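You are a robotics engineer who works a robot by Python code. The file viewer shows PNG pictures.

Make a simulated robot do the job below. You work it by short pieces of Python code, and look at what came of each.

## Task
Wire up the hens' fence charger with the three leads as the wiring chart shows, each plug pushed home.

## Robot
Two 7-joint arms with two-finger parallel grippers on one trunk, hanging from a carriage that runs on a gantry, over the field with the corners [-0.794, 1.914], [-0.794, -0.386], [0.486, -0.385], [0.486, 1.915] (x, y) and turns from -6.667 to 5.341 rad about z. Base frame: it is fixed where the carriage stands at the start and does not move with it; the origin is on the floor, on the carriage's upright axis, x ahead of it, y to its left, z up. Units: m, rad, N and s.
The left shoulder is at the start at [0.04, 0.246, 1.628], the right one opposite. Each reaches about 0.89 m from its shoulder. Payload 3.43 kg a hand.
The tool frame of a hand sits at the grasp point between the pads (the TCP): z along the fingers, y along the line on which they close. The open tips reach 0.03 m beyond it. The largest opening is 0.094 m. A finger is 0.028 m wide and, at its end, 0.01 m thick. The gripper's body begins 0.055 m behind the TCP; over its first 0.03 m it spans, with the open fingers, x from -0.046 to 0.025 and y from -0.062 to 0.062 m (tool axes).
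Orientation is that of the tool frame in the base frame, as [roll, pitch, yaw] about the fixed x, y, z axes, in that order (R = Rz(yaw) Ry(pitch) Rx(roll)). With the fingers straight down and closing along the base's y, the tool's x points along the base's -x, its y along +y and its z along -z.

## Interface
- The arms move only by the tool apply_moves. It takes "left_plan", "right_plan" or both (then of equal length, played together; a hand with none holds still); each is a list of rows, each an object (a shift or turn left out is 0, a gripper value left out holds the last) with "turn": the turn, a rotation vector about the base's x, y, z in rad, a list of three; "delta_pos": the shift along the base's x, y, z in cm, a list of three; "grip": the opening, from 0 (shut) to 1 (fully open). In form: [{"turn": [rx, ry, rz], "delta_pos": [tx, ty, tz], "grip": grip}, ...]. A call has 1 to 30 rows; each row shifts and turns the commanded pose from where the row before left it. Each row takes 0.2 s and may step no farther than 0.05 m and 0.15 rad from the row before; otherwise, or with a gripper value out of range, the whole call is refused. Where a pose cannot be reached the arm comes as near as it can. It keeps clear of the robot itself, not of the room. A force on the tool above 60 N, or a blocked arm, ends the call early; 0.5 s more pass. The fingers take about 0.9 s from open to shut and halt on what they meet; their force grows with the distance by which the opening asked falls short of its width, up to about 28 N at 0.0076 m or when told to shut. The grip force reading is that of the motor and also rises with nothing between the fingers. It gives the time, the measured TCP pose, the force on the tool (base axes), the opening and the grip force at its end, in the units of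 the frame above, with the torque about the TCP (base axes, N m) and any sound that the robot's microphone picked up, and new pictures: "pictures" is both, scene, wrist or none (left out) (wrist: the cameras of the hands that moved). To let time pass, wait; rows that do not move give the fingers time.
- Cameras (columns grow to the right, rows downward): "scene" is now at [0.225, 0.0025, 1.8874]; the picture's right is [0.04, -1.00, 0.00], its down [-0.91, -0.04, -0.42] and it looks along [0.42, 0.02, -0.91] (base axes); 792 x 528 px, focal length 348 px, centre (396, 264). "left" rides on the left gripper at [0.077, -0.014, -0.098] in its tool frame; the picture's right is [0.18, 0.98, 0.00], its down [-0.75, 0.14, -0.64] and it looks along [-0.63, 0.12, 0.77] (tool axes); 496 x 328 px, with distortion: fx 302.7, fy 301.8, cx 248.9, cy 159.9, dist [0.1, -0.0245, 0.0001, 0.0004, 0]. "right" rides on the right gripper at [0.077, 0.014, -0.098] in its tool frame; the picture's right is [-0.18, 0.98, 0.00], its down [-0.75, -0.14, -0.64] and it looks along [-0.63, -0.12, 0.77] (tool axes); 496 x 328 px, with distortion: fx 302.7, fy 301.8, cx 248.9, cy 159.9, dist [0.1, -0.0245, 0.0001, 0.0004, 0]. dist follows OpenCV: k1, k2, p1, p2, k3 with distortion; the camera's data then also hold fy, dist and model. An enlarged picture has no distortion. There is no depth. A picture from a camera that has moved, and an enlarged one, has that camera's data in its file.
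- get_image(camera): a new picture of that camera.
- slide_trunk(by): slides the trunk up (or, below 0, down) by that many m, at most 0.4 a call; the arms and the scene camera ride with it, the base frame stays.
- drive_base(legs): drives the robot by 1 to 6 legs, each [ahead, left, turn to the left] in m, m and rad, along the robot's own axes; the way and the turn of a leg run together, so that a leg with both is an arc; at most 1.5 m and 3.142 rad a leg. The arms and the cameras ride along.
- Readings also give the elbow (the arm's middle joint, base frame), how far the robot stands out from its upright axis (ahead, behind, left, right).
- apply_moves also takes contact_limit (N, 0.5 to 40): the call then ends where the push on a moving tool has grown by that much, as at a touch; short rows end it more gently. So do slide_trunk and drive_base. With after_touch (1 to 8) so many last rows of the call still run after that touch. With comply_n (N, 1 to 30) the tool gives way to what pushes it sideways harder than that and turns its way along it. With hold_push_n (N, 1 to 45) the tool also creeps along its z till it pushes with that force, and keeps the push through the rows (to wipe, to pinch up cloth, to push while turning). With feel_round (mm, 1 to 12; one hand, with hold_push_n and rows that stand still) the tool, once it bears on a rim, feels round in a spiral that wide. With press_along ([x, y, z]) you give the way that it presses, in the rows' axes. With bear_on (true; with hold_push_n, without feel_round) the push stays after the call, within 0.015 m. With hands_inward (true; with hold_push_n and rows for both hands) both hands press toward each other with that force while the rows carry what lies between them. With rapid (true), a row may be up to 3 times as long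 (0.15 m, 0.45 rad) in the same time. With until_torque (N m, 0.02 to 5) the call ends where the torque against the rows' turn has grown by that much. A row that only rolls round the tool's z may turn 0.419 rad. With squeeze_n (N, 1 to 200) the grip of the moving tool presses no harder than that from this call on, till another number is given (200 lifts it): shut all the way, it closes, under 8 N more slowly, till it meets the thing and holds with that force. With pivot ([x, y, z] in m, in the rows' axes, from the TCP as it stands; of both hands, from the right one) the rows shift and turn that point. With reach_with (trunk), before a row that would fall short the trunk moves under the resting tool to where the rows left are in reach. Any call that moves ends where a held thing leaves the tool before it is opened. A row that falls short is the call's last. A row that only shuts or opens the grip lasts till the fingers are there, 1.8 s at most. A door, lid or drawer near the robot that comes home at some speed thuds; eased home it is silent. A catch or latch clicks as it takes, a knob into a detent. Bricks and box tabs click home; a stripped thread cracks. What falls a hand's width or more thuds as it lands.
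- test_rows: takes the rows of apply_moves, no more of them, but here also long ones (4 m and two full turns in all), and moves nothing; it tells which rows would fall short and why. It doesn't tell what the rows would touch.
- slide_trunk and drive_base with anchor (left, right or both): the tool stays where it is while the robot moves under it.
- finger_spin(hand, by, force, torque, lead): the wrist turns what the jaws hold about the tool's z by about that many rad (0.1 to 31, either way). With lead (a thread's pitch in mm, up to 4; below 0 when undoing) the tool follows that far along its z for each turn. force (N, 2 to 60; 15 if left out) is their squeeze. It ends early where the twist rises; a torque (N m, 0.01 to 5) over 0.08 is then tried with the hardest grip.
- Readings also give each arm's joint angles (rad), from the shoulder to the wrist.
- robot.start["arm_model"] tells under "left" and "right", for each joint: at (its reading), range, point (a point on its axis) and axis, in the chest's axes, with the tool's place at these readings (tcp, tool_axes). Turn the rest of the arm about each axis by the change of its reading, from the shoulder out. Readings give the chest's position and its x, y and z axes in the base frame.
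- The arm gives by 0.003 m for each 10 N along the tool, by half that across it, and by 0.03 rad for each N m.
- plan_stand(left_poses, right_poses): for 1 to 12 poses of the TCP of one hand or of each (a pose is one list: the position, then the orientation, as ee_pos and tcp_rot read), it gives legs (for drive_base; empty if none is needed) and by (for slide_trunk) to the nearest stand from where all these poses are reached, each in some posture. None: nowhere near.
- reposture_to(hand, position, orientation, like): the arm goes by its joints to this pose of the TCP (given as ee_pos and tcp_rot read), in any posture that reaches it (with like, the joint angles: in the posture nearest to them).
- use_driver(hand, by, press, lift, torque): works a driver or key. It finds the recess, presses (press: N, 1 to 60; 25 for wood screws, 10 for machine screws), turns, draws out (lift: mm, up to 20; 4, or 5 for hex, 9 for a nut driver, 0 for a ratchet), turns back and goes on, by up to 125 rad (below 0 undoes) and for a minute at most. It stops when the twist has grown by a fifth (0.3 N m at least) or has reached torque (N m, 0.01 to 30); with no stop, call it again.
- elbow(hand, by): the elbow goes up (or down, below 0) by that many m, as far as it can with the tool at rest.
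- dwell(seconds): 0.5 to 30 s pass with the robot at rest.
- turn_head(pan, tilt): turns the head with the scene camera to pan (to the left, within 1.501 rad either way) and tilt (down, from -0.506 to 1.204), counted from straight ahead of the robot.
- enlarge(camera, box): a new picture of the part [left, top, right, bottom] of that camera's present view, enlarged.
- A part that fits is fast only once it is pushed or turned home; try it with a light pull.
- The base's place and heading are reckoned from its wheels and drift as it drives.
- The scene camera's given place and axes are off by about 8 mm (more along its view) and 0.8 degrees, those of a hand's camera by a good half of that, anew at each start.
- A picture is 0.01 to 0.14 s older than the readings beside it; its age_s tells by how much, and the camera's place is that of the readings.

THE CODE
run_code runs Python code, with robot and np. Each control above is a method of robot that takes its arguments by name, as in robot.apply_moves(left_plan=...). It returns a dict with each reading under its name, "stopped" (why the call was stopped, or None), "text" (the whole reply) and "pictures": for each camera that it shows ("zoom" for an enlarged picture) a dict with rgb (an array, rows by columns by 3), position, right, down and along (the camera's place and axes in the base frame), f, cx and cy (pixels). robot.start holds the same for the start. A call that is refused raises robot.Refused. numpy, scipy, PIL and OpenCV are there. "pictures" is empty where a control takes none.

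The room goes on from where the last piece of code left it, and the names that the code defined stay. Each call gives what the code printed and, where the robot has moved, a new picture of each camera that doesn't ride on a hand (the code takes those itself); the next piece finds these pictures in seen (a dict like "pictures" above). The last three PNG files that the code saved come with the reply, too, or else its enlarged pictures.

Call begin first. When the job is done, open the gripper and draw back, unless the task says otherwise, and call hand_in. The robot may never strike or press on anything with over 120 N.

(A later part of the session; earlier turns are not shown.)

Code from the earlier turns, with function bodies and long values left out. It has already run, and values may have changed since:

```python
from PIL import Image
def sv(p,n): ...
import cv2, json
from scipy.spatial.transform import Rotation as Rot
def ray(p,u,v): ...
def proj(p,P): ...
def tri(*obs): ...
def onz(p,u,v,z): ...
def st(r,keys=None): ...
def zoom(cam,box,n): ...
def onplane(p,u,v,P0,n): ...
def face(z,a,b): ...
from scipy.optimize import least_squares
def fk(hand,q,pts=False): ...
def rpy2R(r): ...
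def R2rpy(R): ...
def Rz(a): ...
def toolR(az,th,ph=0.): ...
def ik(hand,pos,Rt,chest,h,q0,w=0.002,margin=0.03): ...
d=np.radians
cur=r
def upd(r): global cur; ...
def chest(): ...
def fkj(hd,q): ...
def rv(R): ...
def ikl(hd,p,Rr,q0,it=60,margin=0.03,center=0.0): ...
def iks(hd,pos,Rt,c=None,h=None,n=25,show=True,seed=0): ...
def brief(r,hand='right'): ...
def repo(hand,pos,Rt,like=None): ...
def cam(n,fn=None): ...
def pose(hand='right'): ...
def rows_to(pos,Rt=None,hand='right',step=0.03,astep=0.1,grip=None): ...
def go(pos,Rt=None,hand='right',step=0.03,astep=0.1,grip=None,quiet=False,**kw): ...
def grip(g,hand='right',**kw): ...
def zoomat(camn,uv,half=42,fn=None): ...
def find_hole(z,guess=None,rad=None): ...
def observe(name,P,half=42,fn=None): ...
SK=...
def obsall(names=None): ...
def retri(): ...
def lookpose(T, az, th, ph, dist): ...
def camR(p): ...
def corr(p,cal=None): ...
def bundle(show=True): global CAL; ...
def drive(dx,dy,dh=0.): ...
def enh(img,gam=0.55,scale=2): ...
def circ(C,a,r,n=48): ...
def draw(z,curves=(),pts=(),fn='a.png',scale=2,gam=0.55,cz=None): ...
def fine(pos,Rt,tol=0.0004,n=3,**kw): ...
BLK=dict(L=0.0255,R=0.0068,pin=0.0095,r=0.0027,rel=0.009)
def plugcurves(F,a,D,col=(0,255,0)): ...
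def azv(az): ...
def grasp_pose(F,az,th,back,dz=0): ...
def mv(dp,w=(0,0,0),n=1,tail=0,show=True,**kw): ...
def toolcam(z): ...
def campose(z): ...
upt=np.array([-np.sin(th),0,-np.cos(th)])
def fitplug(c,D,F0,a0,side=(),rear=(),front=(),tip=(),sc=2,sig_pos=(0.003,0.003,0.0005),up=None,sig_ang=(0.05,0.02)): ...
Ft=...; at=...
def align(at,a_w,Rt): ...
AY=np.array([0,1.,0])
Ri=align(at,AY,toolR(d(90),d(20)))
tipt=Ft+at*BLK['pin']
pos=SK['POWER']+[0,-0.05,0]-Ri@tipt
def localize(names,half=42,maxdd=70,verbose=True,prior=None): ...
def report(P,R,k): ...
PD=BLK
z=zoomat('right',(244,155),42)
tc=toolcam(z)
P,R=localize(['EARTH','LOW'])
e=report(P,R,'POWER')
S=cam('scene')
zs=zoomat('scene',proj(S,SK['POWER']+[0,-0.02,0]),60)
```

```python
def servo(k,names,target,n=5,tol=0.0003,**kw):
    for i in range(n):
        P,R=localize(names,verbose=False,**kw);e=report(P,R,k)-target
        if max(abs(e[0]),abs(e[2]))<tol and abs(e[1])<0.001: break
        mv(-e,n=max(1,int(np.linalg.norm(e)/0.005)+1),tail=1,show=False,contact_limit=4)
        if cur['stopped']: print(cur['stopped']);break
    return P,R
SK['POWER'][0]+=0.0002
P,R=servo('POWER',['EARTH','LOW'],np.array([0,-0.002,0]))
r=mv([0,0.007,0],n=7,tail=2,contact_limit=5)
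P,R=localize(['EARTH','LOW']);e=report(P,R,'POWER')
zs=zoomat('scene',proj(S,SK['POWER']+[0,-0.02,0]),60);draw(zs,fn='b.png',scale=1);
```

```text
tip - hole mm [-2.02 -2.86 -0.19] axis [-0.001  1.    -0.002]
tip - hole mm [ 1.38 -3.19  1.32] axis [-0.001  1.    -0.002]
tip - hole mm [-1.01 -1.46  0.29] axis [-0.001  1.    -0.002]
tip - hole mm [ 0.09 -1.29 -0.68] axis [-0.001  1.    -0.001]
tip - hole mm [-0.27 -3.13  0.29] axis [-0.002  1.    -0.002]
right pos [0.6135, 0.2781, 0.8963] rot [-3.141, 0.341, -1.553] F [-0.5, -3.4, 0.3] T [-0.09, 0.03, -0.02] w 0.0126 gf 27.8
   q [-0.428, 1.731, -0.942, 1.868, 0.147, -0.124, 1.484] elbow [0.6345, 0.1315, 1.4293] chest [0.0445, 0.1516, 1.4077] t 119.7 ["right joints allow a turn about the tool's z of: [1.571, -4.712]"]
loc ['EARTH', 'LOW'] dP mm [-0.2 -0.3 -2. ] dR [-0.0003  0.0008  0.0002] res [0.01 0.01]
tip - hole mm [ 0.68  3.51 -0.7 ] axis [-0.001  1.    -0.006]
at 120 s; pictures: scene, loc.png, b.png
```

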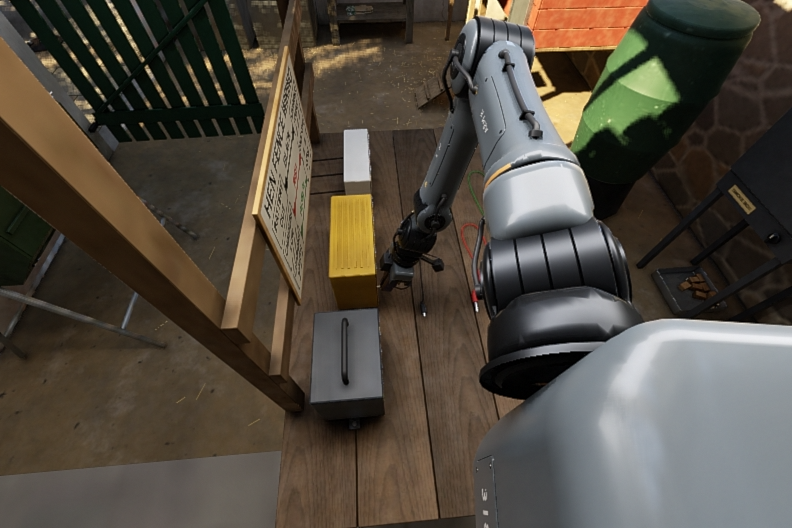

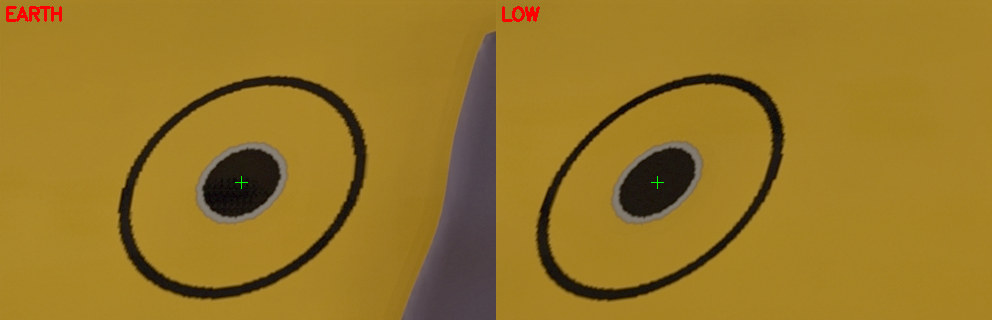

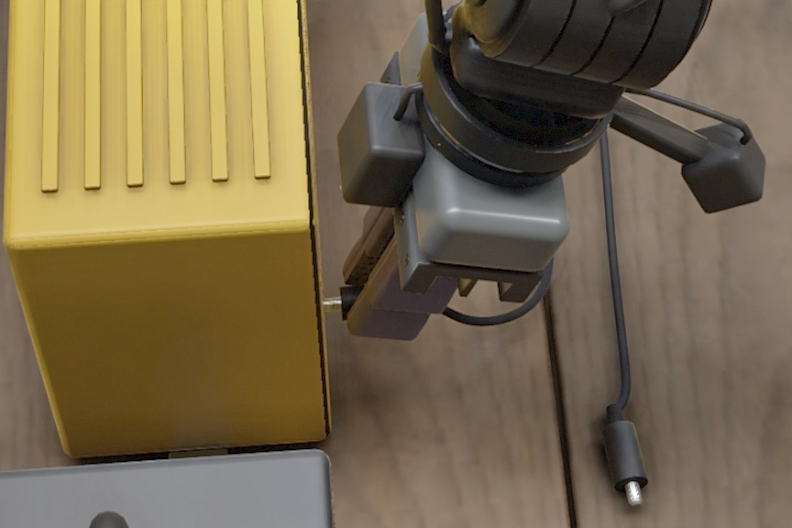

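```python
r=mv([0,0.005,0],n=5,tail=2,contact_limit=14)
P,R=localize(['EARTH','LOW']);e=report(P,R,'POWER')
r=mv([0,0.005,0],n=6,tail=2,contact_limit=12)
P,R=localize(['EARTH','LOW']);e=report(P,R,'POWER')
zs=zoomat('scene',proj(S,SK['POWER']+[0,-0.02,0]),60);draw(zs,fn='b.png',scale=1)
z=zoomat('right',(244,120),60);draw(z,plugcurves(Ft,at,BLK),cz=toolcam(z),fn='a.png',gam=0.4);
```

```text
right pos [0.615, 0.2797, 0.8962] rot [-3.14, 0.336, -1.553] F [0.7, -7.0, 1.6] T [-0.11, -0.02, -0.05] w 0.0126 gf 28.0
   q [-0.424, 1.73, -0.935, 1.869, 0.133, -0.129, 1.485] elbow [0.6345, 0.1315, 1.4293] chest [0.0453, 0.1507, 1.4088] t 121.3 ["right joints allow a turn about the tool's z of: [1.571, -4.712]"]
loc ['EARTH', 'LOW'] dP mm [-0.9 -0.6 -1.9] dR [-0.0003  0.0006  0.    ] res [0.01 0.  ]
tip - hole mm [ 0.63  4.73 -0.67] axis [-0.001  1.    -0.01 ]
right pos [0.6133, 0.2806, 0.8953] rot [-3.141, 0.328, -1.553] F [-0.5, -11.3, 3.3] T [-0.18, 0.0, -0.01] w 0.0126 gf 28.2
   q [-0.417, 1.728, -0.925, 1.869, 0.11, -0.127, 1.489] elbow [0.6345, 0.1315, 1.4293] chest [0.0448, 0.1505, 1.4087] t 123.1 ["right joints allow a turn about the tool's z of: [1.571, -4.712]"]
loc ['EARTH', 'LOW'] dP mm [-0.2  0.3 -1. ] dR [-0.0001  0.0001  0.0007] res [0.02 0.02]
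tip - hole mm [ 0.71  6.48 -0.85] axis [-0.     1.    -0.018]
at 123 s; pictures: scene, loc.png, b.png, a.png
```

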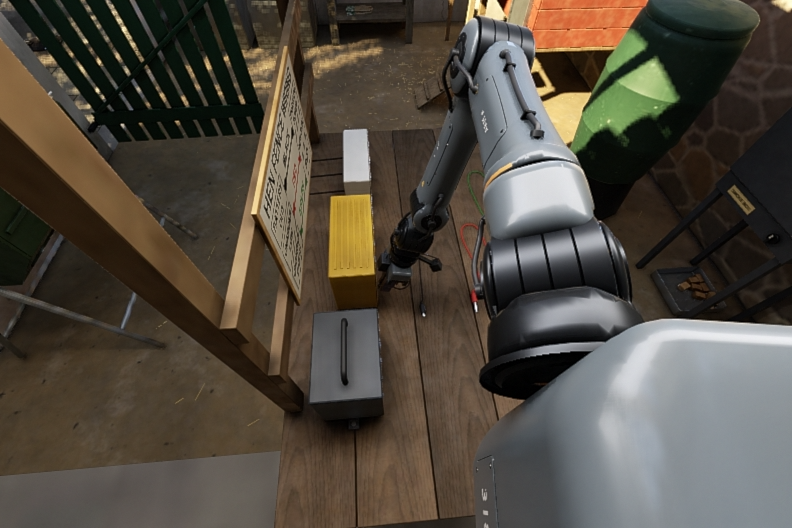

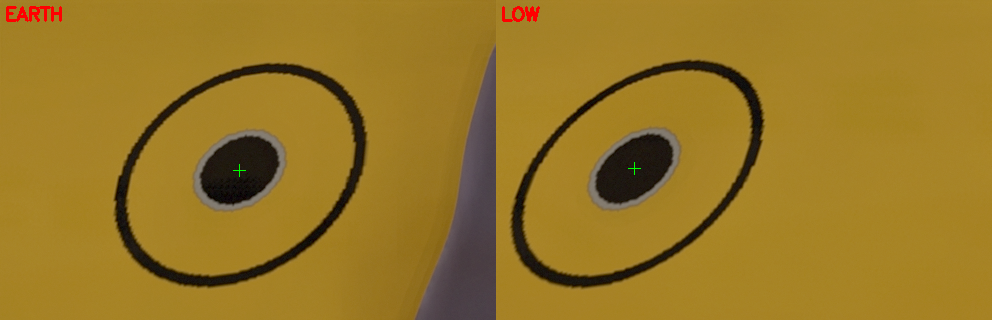

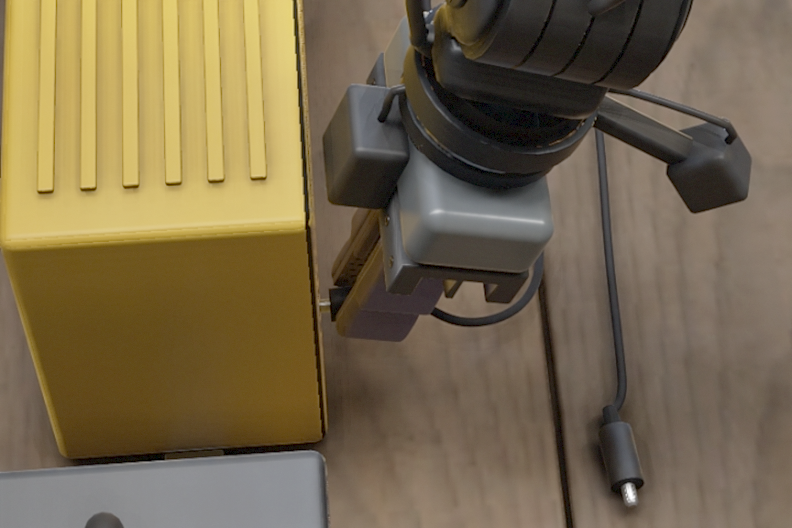

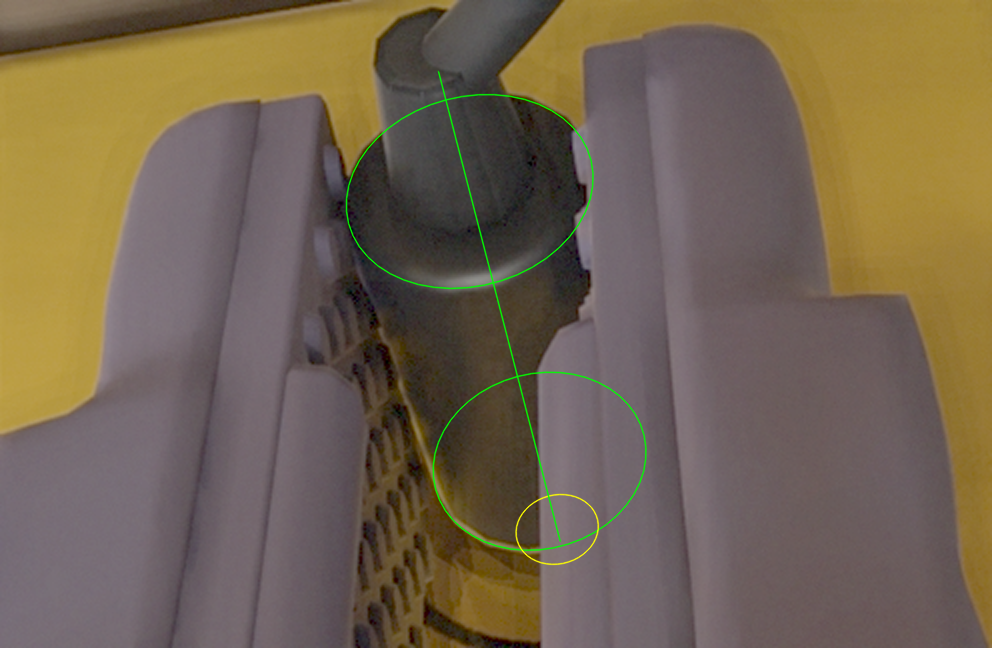

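```python
def mvp(dp,w,**kw):
    P0,R0=pose();v=R0@(Ft+at*PD['pin']*0.5)
    return mv(np.array(dp)+v-Rot.from_rotvec(w).apply(v),w,**kw)
r=mvp([0,0.001,0.0015],[0.025,0,0],n=3,tail=2)
P,R=localize(['EARTH','LOW']);e=report(P,R,'POWER')
r=mv([0,0.005,0],n=6,tail=2,contact_limit=12)
P,R=localize(['EARTH','LOW']);e=report(P,R,'POWER')
zs=zoomat('scene',proj(S,SK['POWER']+[0,-0.02,0]),60);draw(zs,fn='b.png',scale=1);
```

```text
right pos [0.6137, 0.2829, 0.8949] rot [3.14, 0.357, -1.553] F [-0.9, -9.2, -0.1] T [-0.27, 0.01, 0.03] w 0.0126 gf 28.0
   q [-0.421, 1.723, -0.939, 1.861, 0.155, -0.119, 1.478] elbow [0.6331, 0.1328, 1.425] chest [0.0444, 0.1509, 1.4087] t 124.2 ["right joints allow a turn about the tool's z of: [1.571, -4.712]", 'heard: snap']
loc ['EARTH', 'LOW'] dP mm [-0.3 -0.6 -2. ] dR [-0.0003  0.0006  0.0002] res [0.01 0.01]
tip - hole mm [ 0.59  9.11 -0.62] axis [-0.001  1.     0.012]
right pos [0.6131, 0.2836, 0.895] rot [-3.141, 0.351, -1.555] F [0.7, -11.8, -1.2] T [-0.36, -0.01, -0.03] w 0.0126 gf 28.0
   q [-0.415, 1.721, -0.932, 1.864, 0.136, -0.126, 1.484] elbow [0.6331, 0.1328, 1.425] chest [0.0446, 0.1504, 1.4087] t 126.0 ["right joints allow a turn about the tool's z of: [1.571, -4.712]"]
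loc ['EARTH', 'LOW'] dP mm [ 0.   0.  -1.5] dR [-0.0001  0.0007  0.0003] res [0.01 0.02]
tip - hole mm [ 0.62 10.44 -0.72] axis [0.002 1.    0.005]
at 126 s; pictures: scene, loc.png, b.png
```

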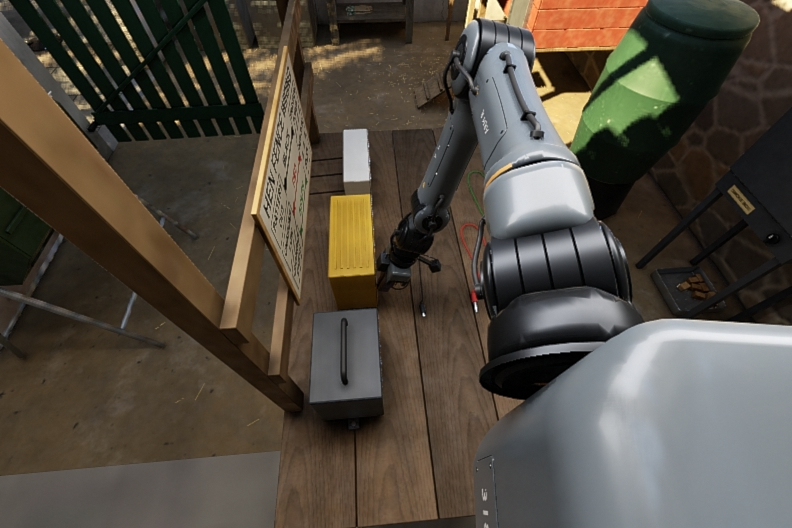

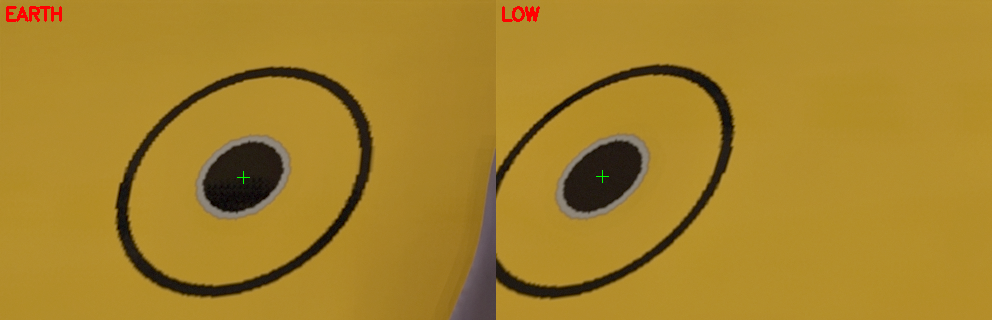

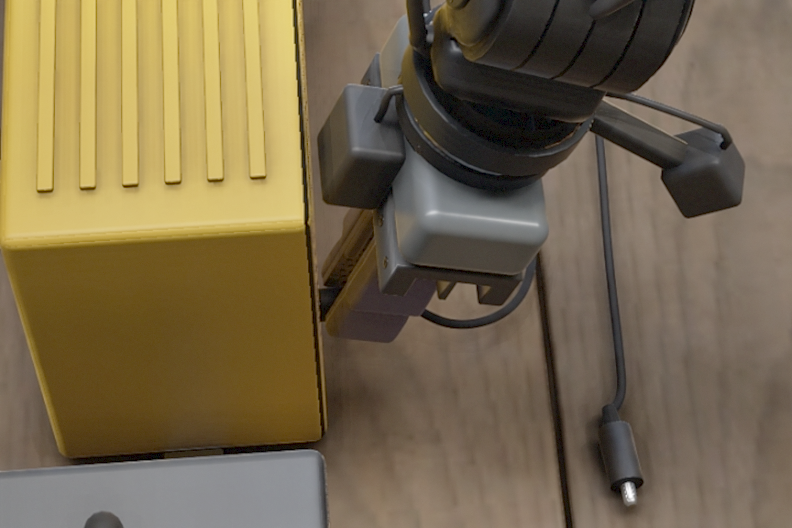

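```python
r=mv([0,0.003,0],n=4,tail=2,contact_limit=10)
P,R=localize(['EARTH','LOW']);e=report(P,R,'POWER')
def unload(n=4):
    for i in range(n):
        F=np.array(cur['right_force'])
        if abs(F[1])<2.0 and np.linalg.norm(F)<3: break
        mv([F[0]*0.0002,F[1]*0.0006,F[2]*0.0002],n=3,tail=3,show=False);print('F',cur['right_force'],cur['right_ft_torque'])
unload()
P,R=localize(['EARTH','LOW']);e=report(P,R,'POWER')
```

```text
right pos [0.6132, 0.2837, 0.895] rot [3.139, 0.348, -1.555] F [-0.1, -15.8, 3.8] T [-0.34, -0.01, 0.0] w 0.0126 gf 27.5
   q [-0.414, 1.721, -0.929, 1.864, 0.127, -0.124, 1.485] elbow [0.6331, 0.1328, 1.425] chest [0.0449, 0.1486, 1.4094] t 127.4 ["right joints allow a turn about the tool's z of: [1.571, -4.712]"]
loc ['EARTH', 'LOW'] dP mm [ 0.3  0.1 -1.3] dR [-0.0001  0.0004  0.0006] res [0.02 0.02]
tip - hole mm [ 0.54 10.34 -0.63] axis [0.001 1.    0.002]
F [1.0, -4.2, -4.3] [-0.33, -0.05, -0.07]
F [-1.3, -3.2, -1.7] [-0.22, 0.0, -0.06]
F [0.1, -1.7, -2.9] [-0.15, -0.02, -0.03]
F [0.2, 0.1, -2.9] [-0.17, -0.03, -0.02]
loc ['EARTH', 'LOW'] dP mm [ 0.4 -0.3 -0.7] dR [-0.0001  0.0007 -0.0003] res [0.01 0.01]
tip - hole mm [ 0.63 10.45 -0.66] axis [0.002 1.    0.023]
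at 133 s; pictures: scene, loc.png
```

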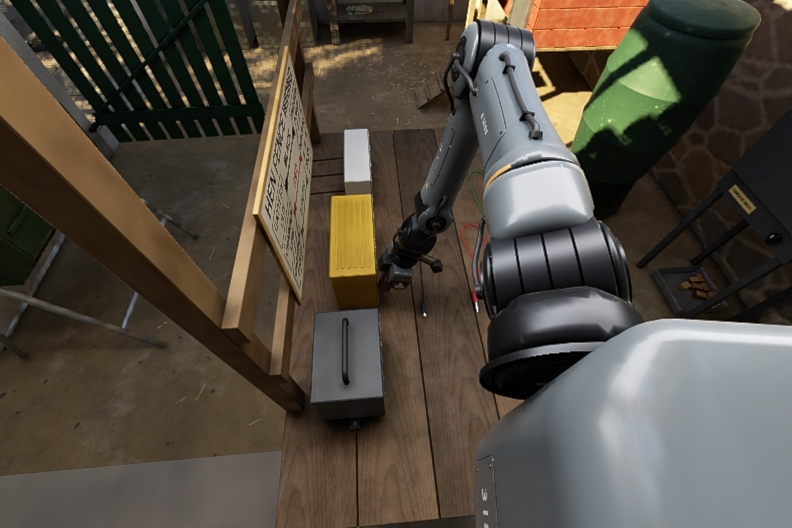

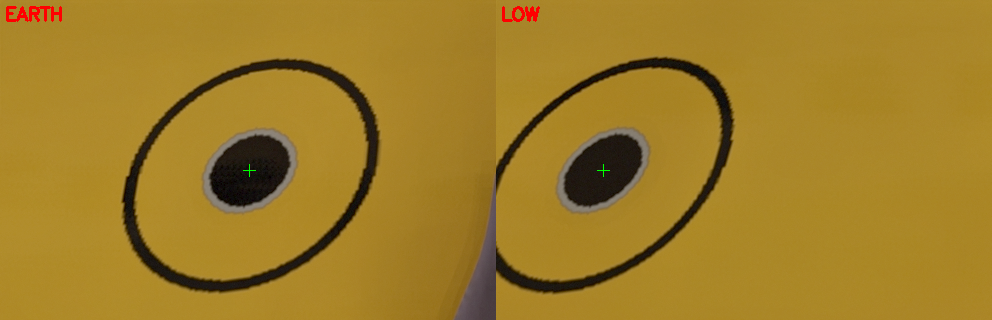

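```python
grip(0.33)
mv([0,-0.02,0.05],n=6)
p=cam('right','r.png');z=zoomat('right',proj(corr(p),SK['POWER']+[0,-0.012,0]),50);draw(z,fn='a.png')
zs=zoomat('scene',proj(S,SK['POWER']+[0,-0.02,0]),60);draw(zs,fn='b.png',scale=1);
```

```text
right pos [0.6133, 0.2822, 0.8968] rot [-3.14, 0.369, -1.555] F [0.3, 0.6, 0.3] T [0.04, 0.01, -0.01] w 0.0306 gf 0.0
   q [-0.422, 1.723, -0.951, 1.864, 0.182, -0.122, 1.475] elbow [0.6336, 0.1329, 1.4251] chest [0.0448, 0.1513, 1.4088] t 133.6 ["right joints allow a turn about the tool's z of: [1.571, -4.538]"]
right pos [0.6149, 0.2626, 0.9445] rot [-3.139, 0.369, -1.555] F [-0.6, 0.4, -0.3] T [0.0, 0.0, 0.02] w 0.0306 gf 0.1
   q [-0.466, 1.906, -1.052, 1.988, 0.346, -0.113, 1.531] elbow [0.6277, 0.1586, 1.4807] chest [0.0449, 0.1513, 1.4091] t 135.1 ["right joints allow a turn about the tool's z of: [1.571, -4.712]"]
at 135 s; pictures: scene, r.png, a.png, b.png
```

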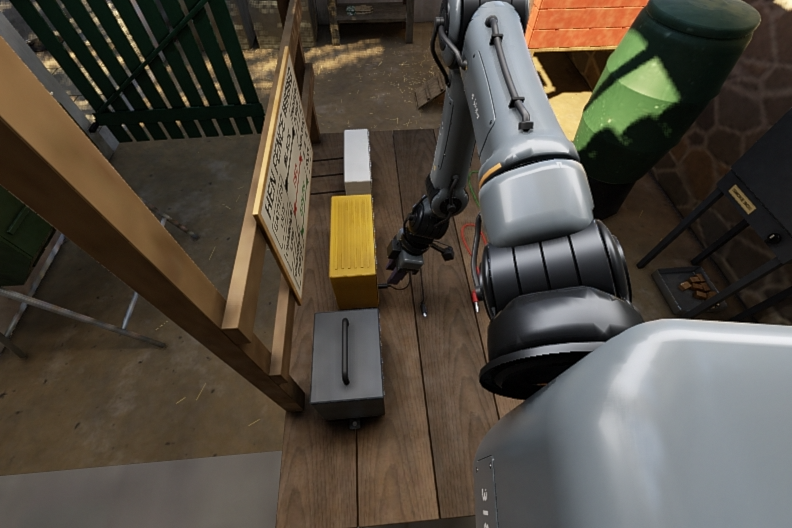

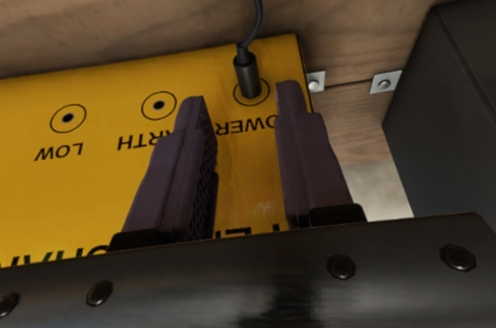

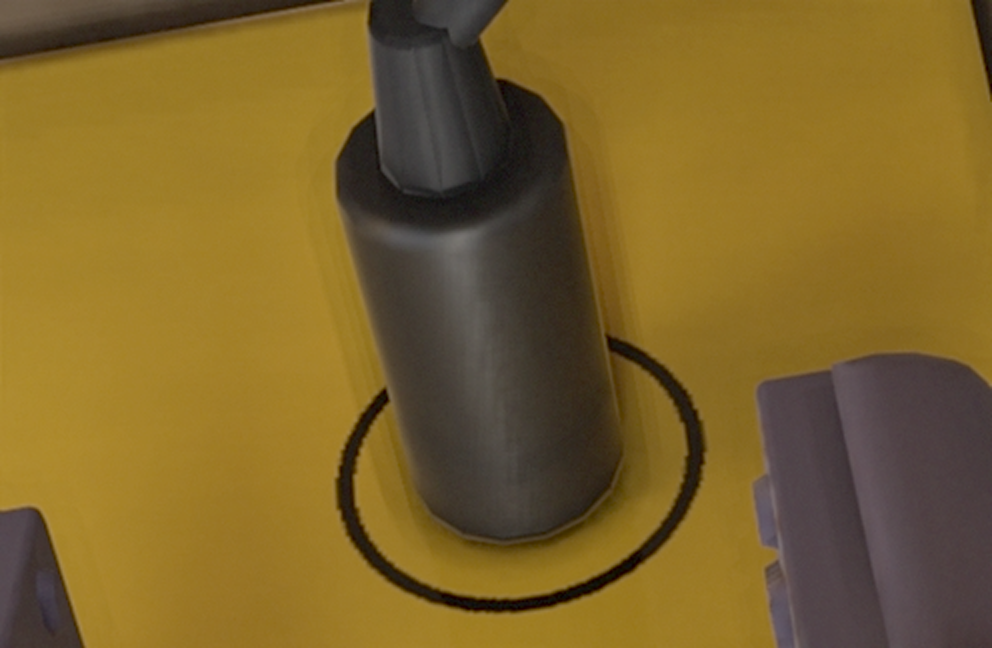

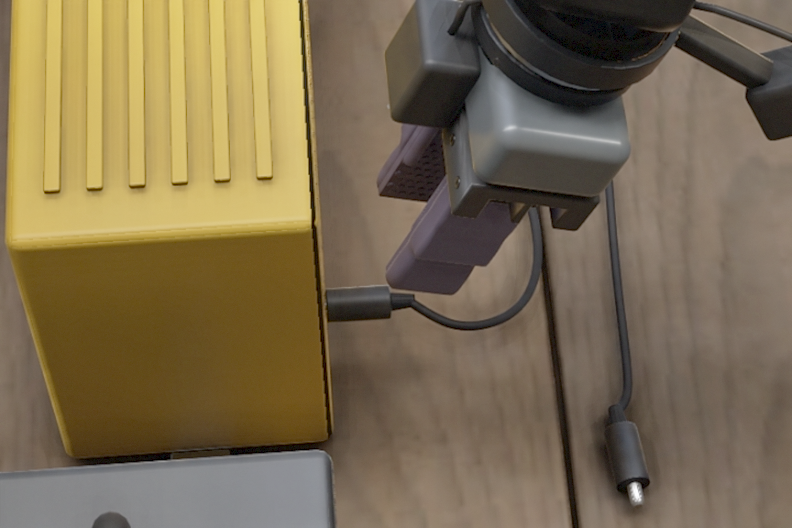

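```python
SK['SOLAR']=np.array([0.349,0.3077,0.8675])
go([0.56,0.21,0.97],toolR(d(90),d(20)),quiet=True)
res=[]
for v in [([0.47,0.31,0.8675],90,15,0,0.15),([0.40,0.31,0.8675],90,20,0,0.12),([0.40,0.31,0.8675],105,15,0,0.12)]:
    pos,Rt=lookpose(*v);pos[2]=max(pos[2],0.93)
    t=robot.test_rows(right_plan=rows_to(pos,Rt))['text'];print(v[1:],pos,t)
    if 'every row' in t:
        go(pos,Rt,quiet=True,grip=0.8)
        for k in ('SOLAR','OUT','EARTH'):
            o=observe(k,SK[k])
            if o: print(k,round(o['dd'],1),onplane(corr(o['cam']),*o['uv'],SK['OUT'],np.array([-0.005,1,0])))
p=cam('right','r.png');brief(cur)
```

```text
right pos [0.5621, 0.2103, 0.9743] rot [-3.14, 0.355, -1.566] F [-0.4, 1.0, -0.3] T [0.0, 0.02, 0.0] w 0.0306 gf 0.0
   q [-0.482, 1.981, -1.243, 2.197, 0.546, -0.215, 1.417] elbow [0.6218, 0.1645, 1.4983] chest [0.0449, 0.1513, 1.409] t 136.2 ["right joints allow a turn about the tool's z of: [1.571, -4.538]"]
   err 0.0048 None
(90, 15, 0, 0.15) [0.4528 0.1899 0.9557] every row is in reach
OUT 26.8 [0.439  0.3081 0.8679]
EARTH 63.9 [0.6734 0.3093 0.8681]
(90, 20, 0, 0.12) [0.3863 0.2081 0.93  ] every row is in reach
SOLAR 39.0 [0.3501 0.3077 0.8692]
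OUT 47.3 [0.4397 0.3081 0.8693]
(105, 15, 0, 0.12) [0.4116 0.2136 0.938 ] every row is in reach
SOLAR 36.4 [0.3505 0.3077 0.8681]
OUT 47.2 [0.4403 0.3081 0.8682]
right pos [0.4121, 0.2135, 0.9374] rot [3.138, 0.263, -1.31] F [-0.6, 0.1, 0.3] T [0.04, 0.01, 0.04] w 0.0751 gf 0.1
   q [-0.419, 1.684, -1.136, 2.386, 0.279, -0.595, 1.038] elbow [0.6326, 0.1181, 1.4136] chest [0.0448, 0.1513, 1.4091] t 139.7 ["right joints allow a turn about the tool's z of: [1.92, -4.014]"]
at 140 s; pictures: scene, r.png
```

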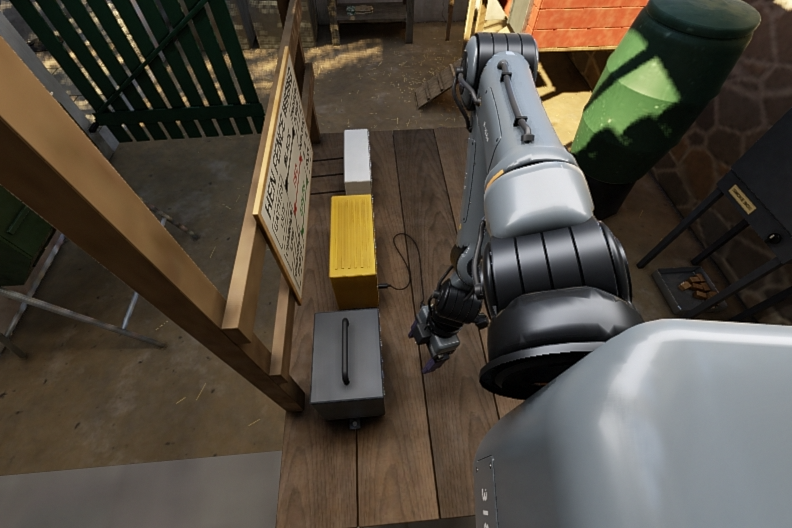

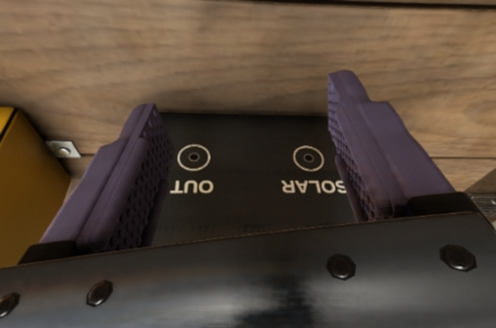

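```python
from scipy.ndimage import map_coordinates
SK['SOLAR'][0]=0.3497
NF=np.array([-0.005,1,0]);NF/=np.linalg.norm(NF);EX=np.array([NF[1],-NF[0],0]);EZ=np.array([0,0,1.])
RING=0.0115
def ringpts(z,tc,P,R,k,span=0.0025):
    g=cv2.GaussianBlur(z['rgb'].astype(np.float32).max(2),(0,0),0.8);light=k in('OUT','SOLAR');out=[]
    rr=np.linspace(RING-span,RING+span,81);Rc=camR(tc)
    for t in np.linspace(0,2*np.pi,72,endpoint=False):
        W=SK[k]+np.outer(rr,EX*np.cos(t)+EZ*np.sin(t));V=((W-P)@R-tc['position'])@Rc
        u=z['cx']+z['f']*V[:,0]/V[:,2];v=z['cy']+z['f']*V[:,1]/V[:,2]
        if u.min()<1 or v.min()<1 or u.max()>g.shape[1]-2 or v.max()>g.shape[0]-2: continue
        pr=map_coordinates(g,[v,u],order=1);a,b=pr[:8].mean(),pr[-8:].mean();bg=(a+b)/2
        if abs(a-b)>0.25*max(a,b)+3: continue
        s=(pr-bg) if light else (bg-pr)
        if s.max()<(1.5*bg if light else 0.45*bg): continue
        w=np.clip(s-0.4*s.max(),0,None);idx=np.nonzero(w)[0]
        if idx[-1]-idx[0]>30 or len(idx)!=idx[-1]-idx[0]+1: continue
        out.append(((u*w).sum()/w.sum(),(v*w).sum()/w.sum()))
    return out
def localize(names,half=42,maxdd=70,verbose=True,nohole=(),cal=False):
    P0,R0=pose();p=cam('right');Pc,Rc=campose(p)
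    R0=Rot.from_matrix(np.array([R0,Rc])).mean().as_matrix();P0=(P0+Pc)/2
    ob=[];Z={}
    for k in names:
        uv=proj(toolcam(p),R0.T@(SK[k]-P0))
        if not(5<uv[0]<491 and 5<uv[1]<240): continue
        z=zoomat('right',uv,half);tc=toolcam(z);Z[k]=(z,tc)
        if k in nohole: continue
        b=find_hole(z,proj(tc,R0.T@(SK[k]-P0)))
        if b is not None and b[0]<maxdd: ob.append((k,tc,b[1],b[2]))
    RP={}
    def rres(P,R):
        out=[]
        for k,pts in RP.items():
            if not len(pts): continue
            z,tc=Z[k];D=np.c_[(pts[:,0]-z['cx'])/z['f'],(pts[:,1]-z['cy'])/z['f'],np.ones(len(pts))]@camR(tc).T@R.T
            o=P+R@tc['position'];Q=o+D*(((SK[k]-o)@NF)/(D@NF))[:,None]
            out+=list(np.linalg.norm(Q-SK[k],axis=1)-RING)
        return np.array(out)
    def f(x):
        R=Rot.from_rotvec(x[3:]).as_matrix()@R0;out=[]
        for k,tc,u,v in ob:
            o,dd=ray(tc,u,v);q=R.T@(SK[k]-P0-x[:3])-o;out+=list((q-dd*(q@dd))/0.00015)
        return np.r_[out,rres(P0+x[:3],R)/0.0002,x[:3]/0.002,x[3:]/0.004]
    x=np.zeros(6)
    for it in range(3):
        x=least_squares(f,x,x_scale=[.001]*3+[.004]*3,loss='soft_l1',f_scale=2).x
        P=P0+x[:3];R=Rot.from_rotvec(x[3:]).as_matrix()@R0
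        if it<2: RP={k:np.array(ringpts(*Z[k],P,R,k)) for k in Z}
        if cal:
            e=rres(P,R);print('ring',RING+np.median(e),e.std(),len(e));break
    ims=[]
    for k,(z,tc) in Z.items():
        im=enh(z['rgb'],0.6,1)
        for u,v in RP[k]: cv2.circle(im,(int(round(u)),int(round(v))),1,(0,255,255),-1)
        uv=np.array([proj(tc,R.T@(q-P)) for q in circ(SK[k],NF,0.0032)]);cv2.polylines(im,[np.round(uv*16).astype(np.int32)],False,(255,0,0),1,cv2.LINE_AA,4)
        cv2.putText(im,k,(5,20),0,0.6,(255,0,0),2);ims.append(im[:320])
    if ims: Image.fromarray(np.hstack(ims)).save('loc.png')
    e=rres(P,R)
    if verbose: print('loc',[o[0] for o in ob],{k:len(v) for k,v in RP.items()},'dP mm',np.round(x[:3]*1000,1),'dR',np.round(x[3:],4),'ring rms mm',np.round(np.sqrt((e**2).mean())*1000,2) if len(e) else None)
    return P,R
localize(['SOLAR','OUT'],cal=True)
```

```text
ring 0.011478827670346355 0.00015337160675566434 144
loc ['SOLAR', 'OUT'] {'SOLAR': 72, 'OUT': 72} dP mm [-0.3  0.3 -1. ] dR [-0.0003  0.0005 -0.0004] ring rms mm 0.15
at 140 s; pictures: loc.png
```

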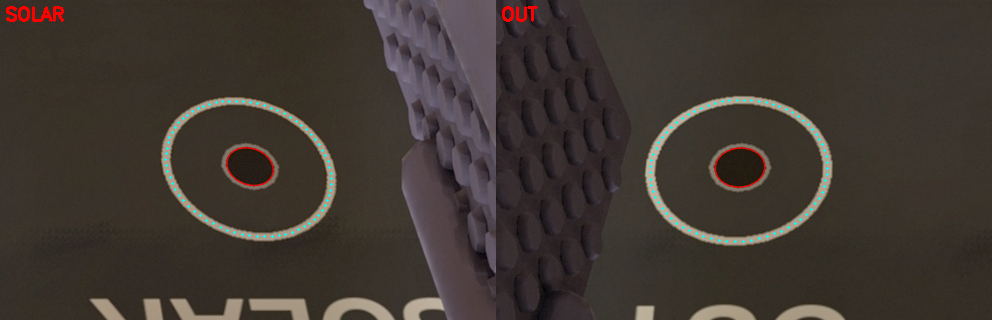

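```python
RING=0.01148
FB=np.array([0.5435,0.189,0.8252]);azB=187
go([0.52,0.17,0.97],toolR(d(140),d(15)),quiet=True,grip=0.3)
pos,Rt=grasp_pose(FB,azB,22,0.0175,0.035)
go(pos+[0,0,0.03],Rt,quiet=True);go(pos,Rt)
p=cam('right','r.png');z=zoomat('right',proj(corr(p),FB-azv(azB)*0.012),50)
draw(z,plugcurves(FB,azv(azB),BLK),cz=corr(z),fn='a.png');
```

```text
right pos [0.5709, 0.1933, 0.8891] rot [3.135, 0.38, 0.116] F [0.1, 0.1, 0.2] T [-0.02, -0.01, 0.0] w 0.0278 gf 0.1
   q [-0.752, 1.768, -0.632, 1.785, -0.218, 0.309, -0.098] elbow [0.634, 0.1569, 1.4216] chest [0.0443, 0.1507, 1.4057] t 144.4 ["right joints allow a turn about the tool's z of: [3.142, -2.967]"]
   err 0.0018 None
at 144 s; pictures: scene, r.png, a.png
```

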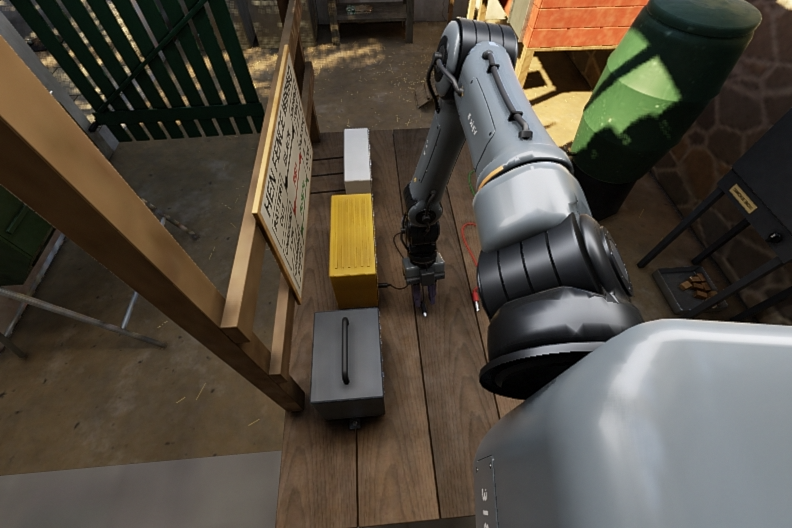

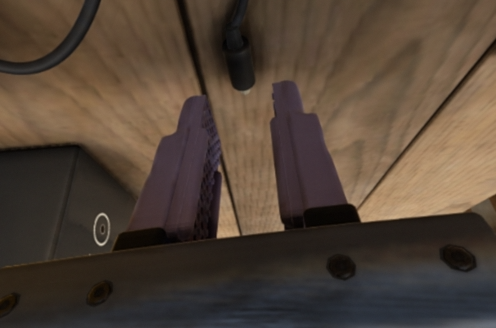

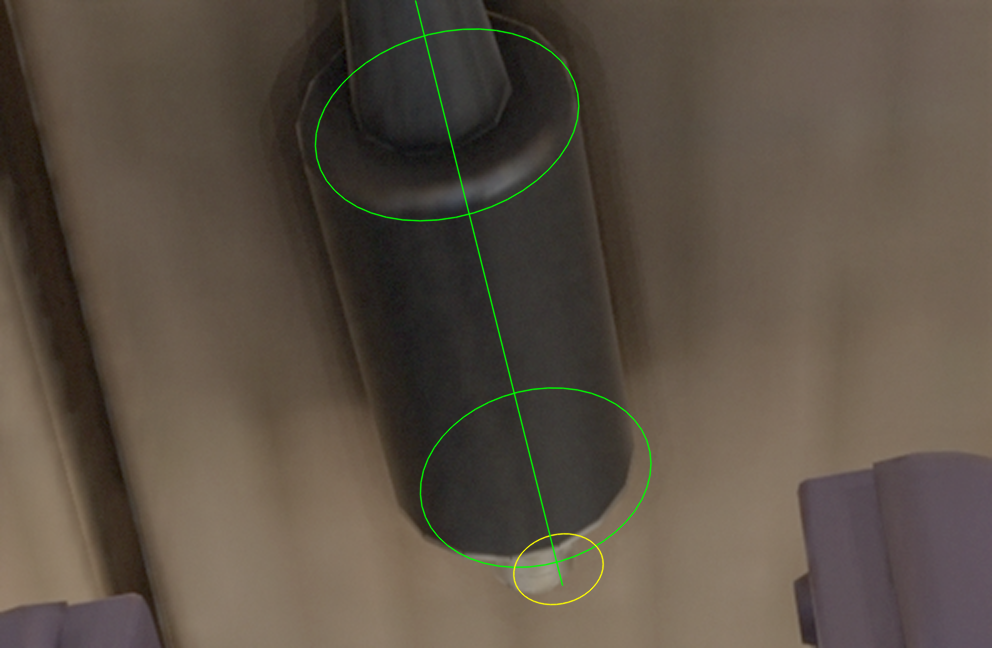

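```python
BLK['R']=0.0069;cz=corr(z)
FB,aB=fitplug(cz,BLK,FB,azv(azB),side=[(312,185),(360,365),(395,485),(582,140),(610,300),(630,420)],rear=[(297,130),(315,78),(530,27),(566,60)],front=[(425,535),(465,553),(515,557),(595,523),(625,487)],sig_pos=(0.005,0.005,0.0005),sig_ang=(0.1,0.005))
azB=np.degrees(np.arctan2(aB[1],aB[0]))%360;print(FB,azB)
def rel_go(z,pos,Rt,**kw):
    # move so that the tool goes from the pose implied by picture z to pos,Rt
    Pc,Rc=campose(z);dp=pos-Pc;w=rv(Rt@Rc.T);n=int(max(np.linalg.norm(dp)/0.008,np.linalg.norm(w)/0.08))+1
    return mv(dp,w,n=n,**kw)
pos,Rt=grasp_pose(FB,azB,22,0.018,0.004)
rel_go(z,pos,Rt)
r=mv([0,0,-0.009],n=12,contact_limit=3)
p=cam('right','r.png');z=zoomat('right',(244,120),60);Pc,Rc=campose(z);print('corner',Pc+Rc@np.array([0.014,0,0.03]))
draw(z,plugcurves(FB,aB,BLK),cz=corr(z),fn='a.png');
```

```text
fit [-0.001  -0.001  -0.0001 -0.0242 -0.0007] res [-0.    0.07 -0.03  0.03  0.05  0.02  0.06 -0.06 -0.08  0.05 -0.02 -0.05
  0.03 -0.07 -0.05]
[0.5444 0.1901 0.8251] 185.6144970105839
right pos [0.5755, 0.1906, 0.8568] rot [-3.139, 0.389, 0.095] F [-0.3, 0.3, -0.4] T [-0.01, -0.02, 0.01] w 0.0278 gf 0.1
   q [-0.761, 1.602, -0.511, 1.665, -0.37, 0.314, -0.201] elbow [0.6306, 0.1226, 1.382] chest [0.0442, 0.1504, 1.4057] t 145.5 ["right joints allow a turn about the tool's z of: [3.142, -2.793]"]
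right pos [0.576, 0.1911, 0.8533] rot [-3.139, 0.389, 0.094] F [0.7, 0.3, 0.1] T [0.0, 0.0, 0.02] w 0.0278 gf 0.1
   q [-0.752, 1.576, -0.499, 1.649, -0.401, 0.309, -0.223] elbow [0.6302, 0.114, 1.3789] chest [0.0442, 0.1505, 1.4057] t 147.4 ["right joints allow a turn about the tool's z of: [3.142, -2.793]", "stopped in row 7 (right hand): the force on the tool changed by as much as was asked; the commanded pose now lies on the row's line, as far along as the tool got"]
corner [0.5782 0.1913 0.8197]
at 147 s; pictures: scene, r.png, a.png
```

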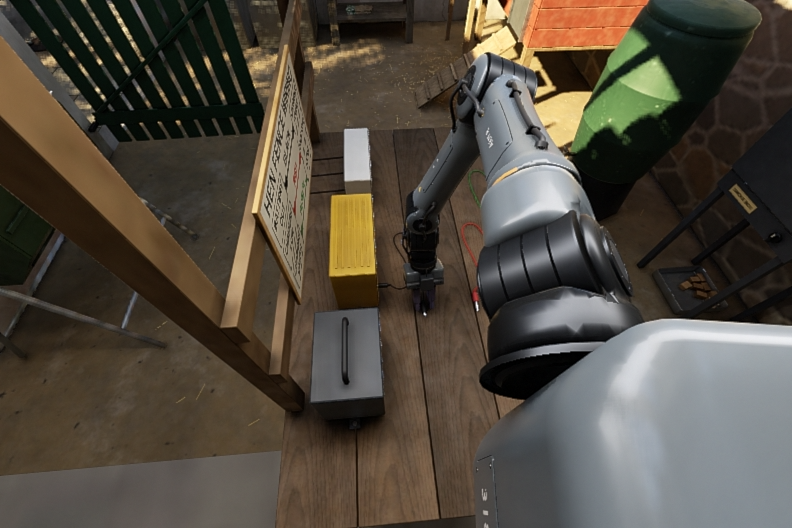

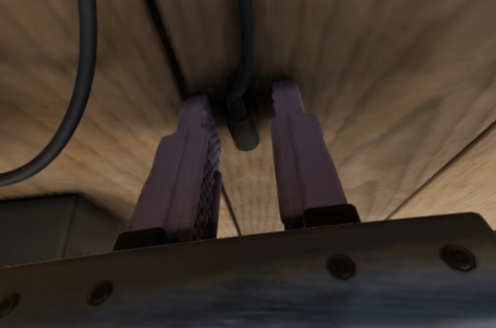

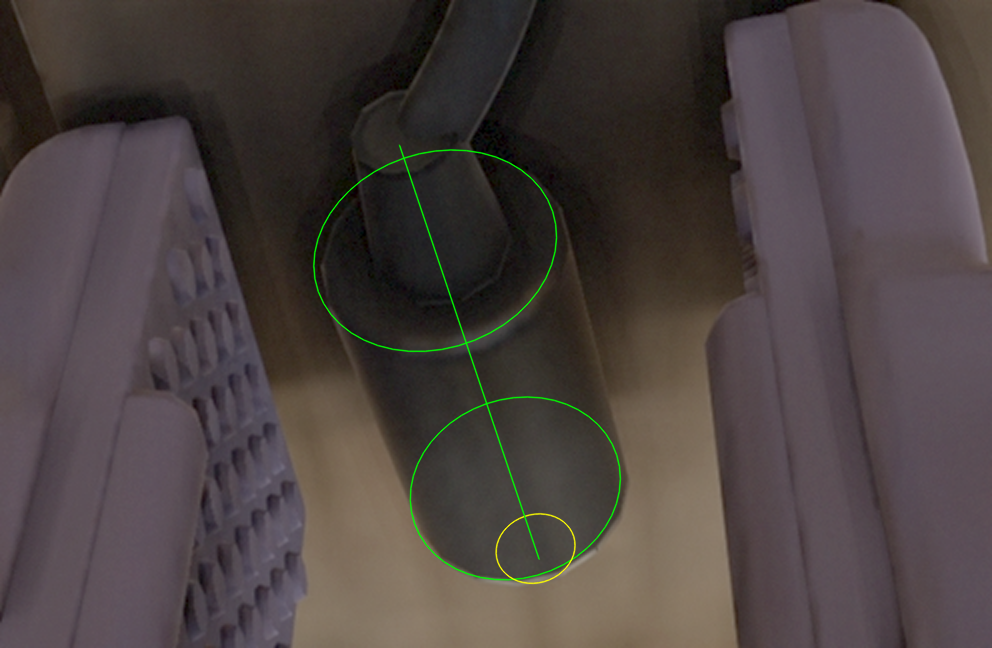

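```python
mv([-0.0027,0.001,0.002],n=2)
r=mv([0,0,-0.006],n=9,contact_limit=3)
z=zoomat('right',(244,120),60);Pc,Rc=campose(z);print('corner',Pc+Rc@np.array([0.014,0,0.03]))
draw(z,plugcurves(FB,aB,BLK),cz=corr(z),fn='a.png')
grip(0.0);Rg=pose()[1]
mv([0,0,0.045],n=5)
z=zoomat('right',(244,120),60);tc=toolcam(z)
upt=Rg.T@EZ;upt[1]=0;upt/=np.linalg.norm(upt);at=np.array([upt[2],0,-upt[0]]);print(at)
A0=np.array([0.014,0.001,0.03])+upt*0.0065
Ft=A0+at*0.0305
draw(z,plugcurves(Ft,at,BLK),cz=tc,fn='b.png',gam=0.4);
```

```text
right pos [0.5735, 0.1936, 0.8543] rot [-3.139, 0.389, 0.094] F [0.0, -0.3, -0.8] T [-0.01, -0.04, -0.02] w 0.0278 gf 0.0
   q [-0.754, 1.585, -0.503, 1.663, -0.393, 0.304, -0.213] elbow [0.6285, 0.117, 1.3797] chest [0.0442, 0.1505, 1.4057] t 148.0 ["right joints allow a turn about the tool's z of: [3.142, -2.793]"]
right pos [0.5741, 0.1925, 0.8542] rot [-3.139, 0.389, 0.094] F [-0.5, 0.7, 0.5] T [-0.02, 0.03, 0.0] w 0.0278 gf 0.1
   q [-0.75, 1.576, -0.501, 1.658, -0.4, 0.302, -0.22] elbow [0.629, 0.1157, 1.3762] chest [0.0442, 0.1505, 1.4057] t 149.7 ["right joints allow a turn about the tool's z of: [3.142, -2.793]", "stopped in row 6 (right hand): the force on the tool changed by as much as was asked; the commanded pose now lies on the row's line, as far along as the tool got"]
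corner [0.5738 0.1913 0.8203]
right pos [0.5723, 0.1916, 0.8533] rot [-3.139, 0.389, 0.094] F [0.4, -0.5, -0.1] T [-0.01, -0.02, 0.01] w 0.0121 gf 28.6
   q [-0.75, 1.576, -0.501, 1.66, -0.4, 0.298, -0.22] elbow [0.629, 0.1157, 1.3762] chest [0.0442, 0.1505, 1.4057] t 150.4 ["right joints allow a turn about the tool's z of: [3.142, -2.793]"]
right pos [0.5735, 0.1914, 0.8974] rot [-3.139, 0.389, 0.094] F [0.3, -0.4, -0.5] T [0.0, -0.02, 0.02] w 0.012 gf 27.4
   q [-0.74, 1.808, -0.693, 1.798, -0.14, 0.335, -0.054] elbow [0.6342, 0.1613, 1.4356] chest [0.0442, 0.1505, 1.4057] t 151.8 ["right joints allow a turn about the tool's z of: [3.142, -3.142]"]
[-0.9253  0.      0.3793]
at 152 s; pictures: scene, a.png, b.png
```

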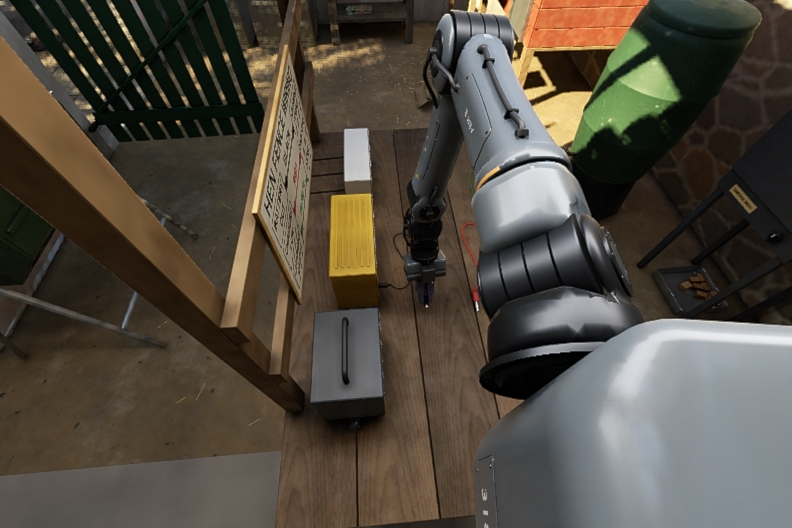

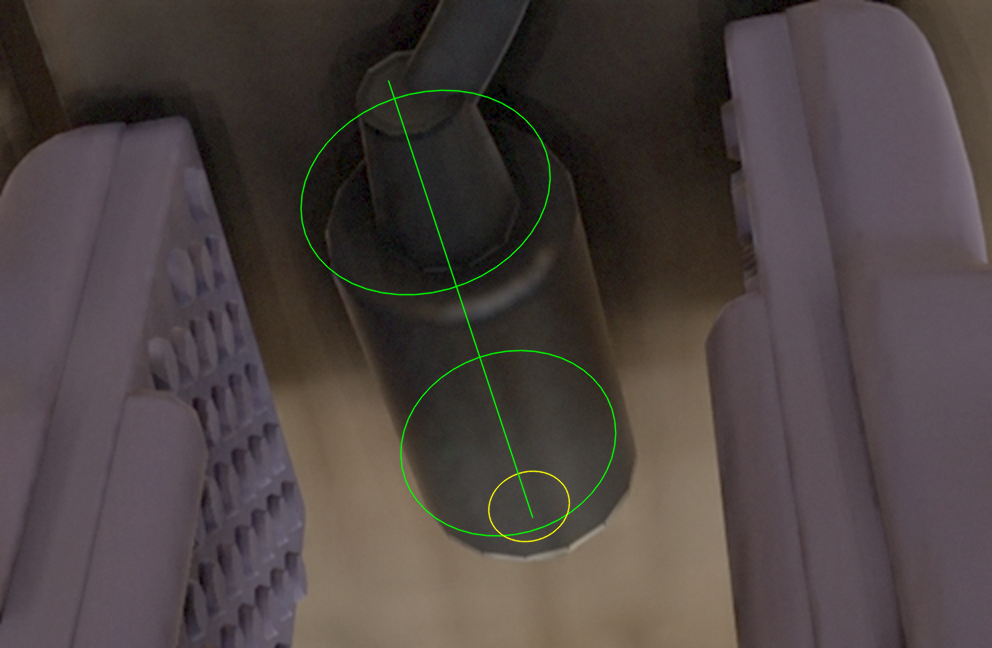

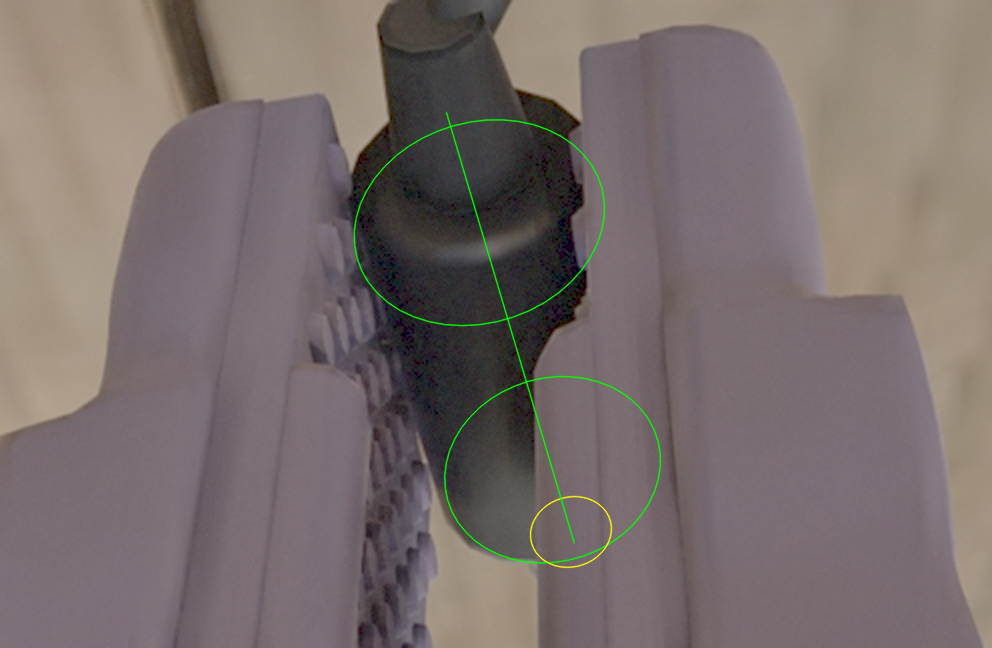

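```python
F2,a2=fitplug(tc,BLK,Ft,at,side=[(420,430),(436,490)],rear=[(351,200),(362,155),(388,122),(520,90),(555,100),(580,122),(470,272),(400,258)],front=[(452,525),(480,550),(520,560)],up=upt,sig_pos=(0.003,0.0005,0.003),sig_ang=(0.02,0.3))
print(F2,a2,np.degrees(np.arcsin(a2[2])),'rear',F2-a2*BLK['L'])
draw(z,plugcurves(F2,a2,BLK),cz=tc,fn='a.png',gam=0.4)
S=cam('scene');P0,R0=pose();zs=zoomat('scene',proj(S,P0+R0@F2),40);draw(zs,fn='b.png',scale=1);
```

```text
fit [-0.0013 -0.0001  0.0012 -0.0102  0.1264] res [-0.1   0.04 -0.1  -0.04  0.2  -0.01  0.02 -0.18  0.17 -0.2  -0.02  0.1
  0.01]
[-0.0159  0.0009  0.0339] [-0.9655 -0.0101  0.2602] 15.082095776842044 rear [0.0087 0.0011 0.0273]
at 152 s; pictures: a.png, b.png
```

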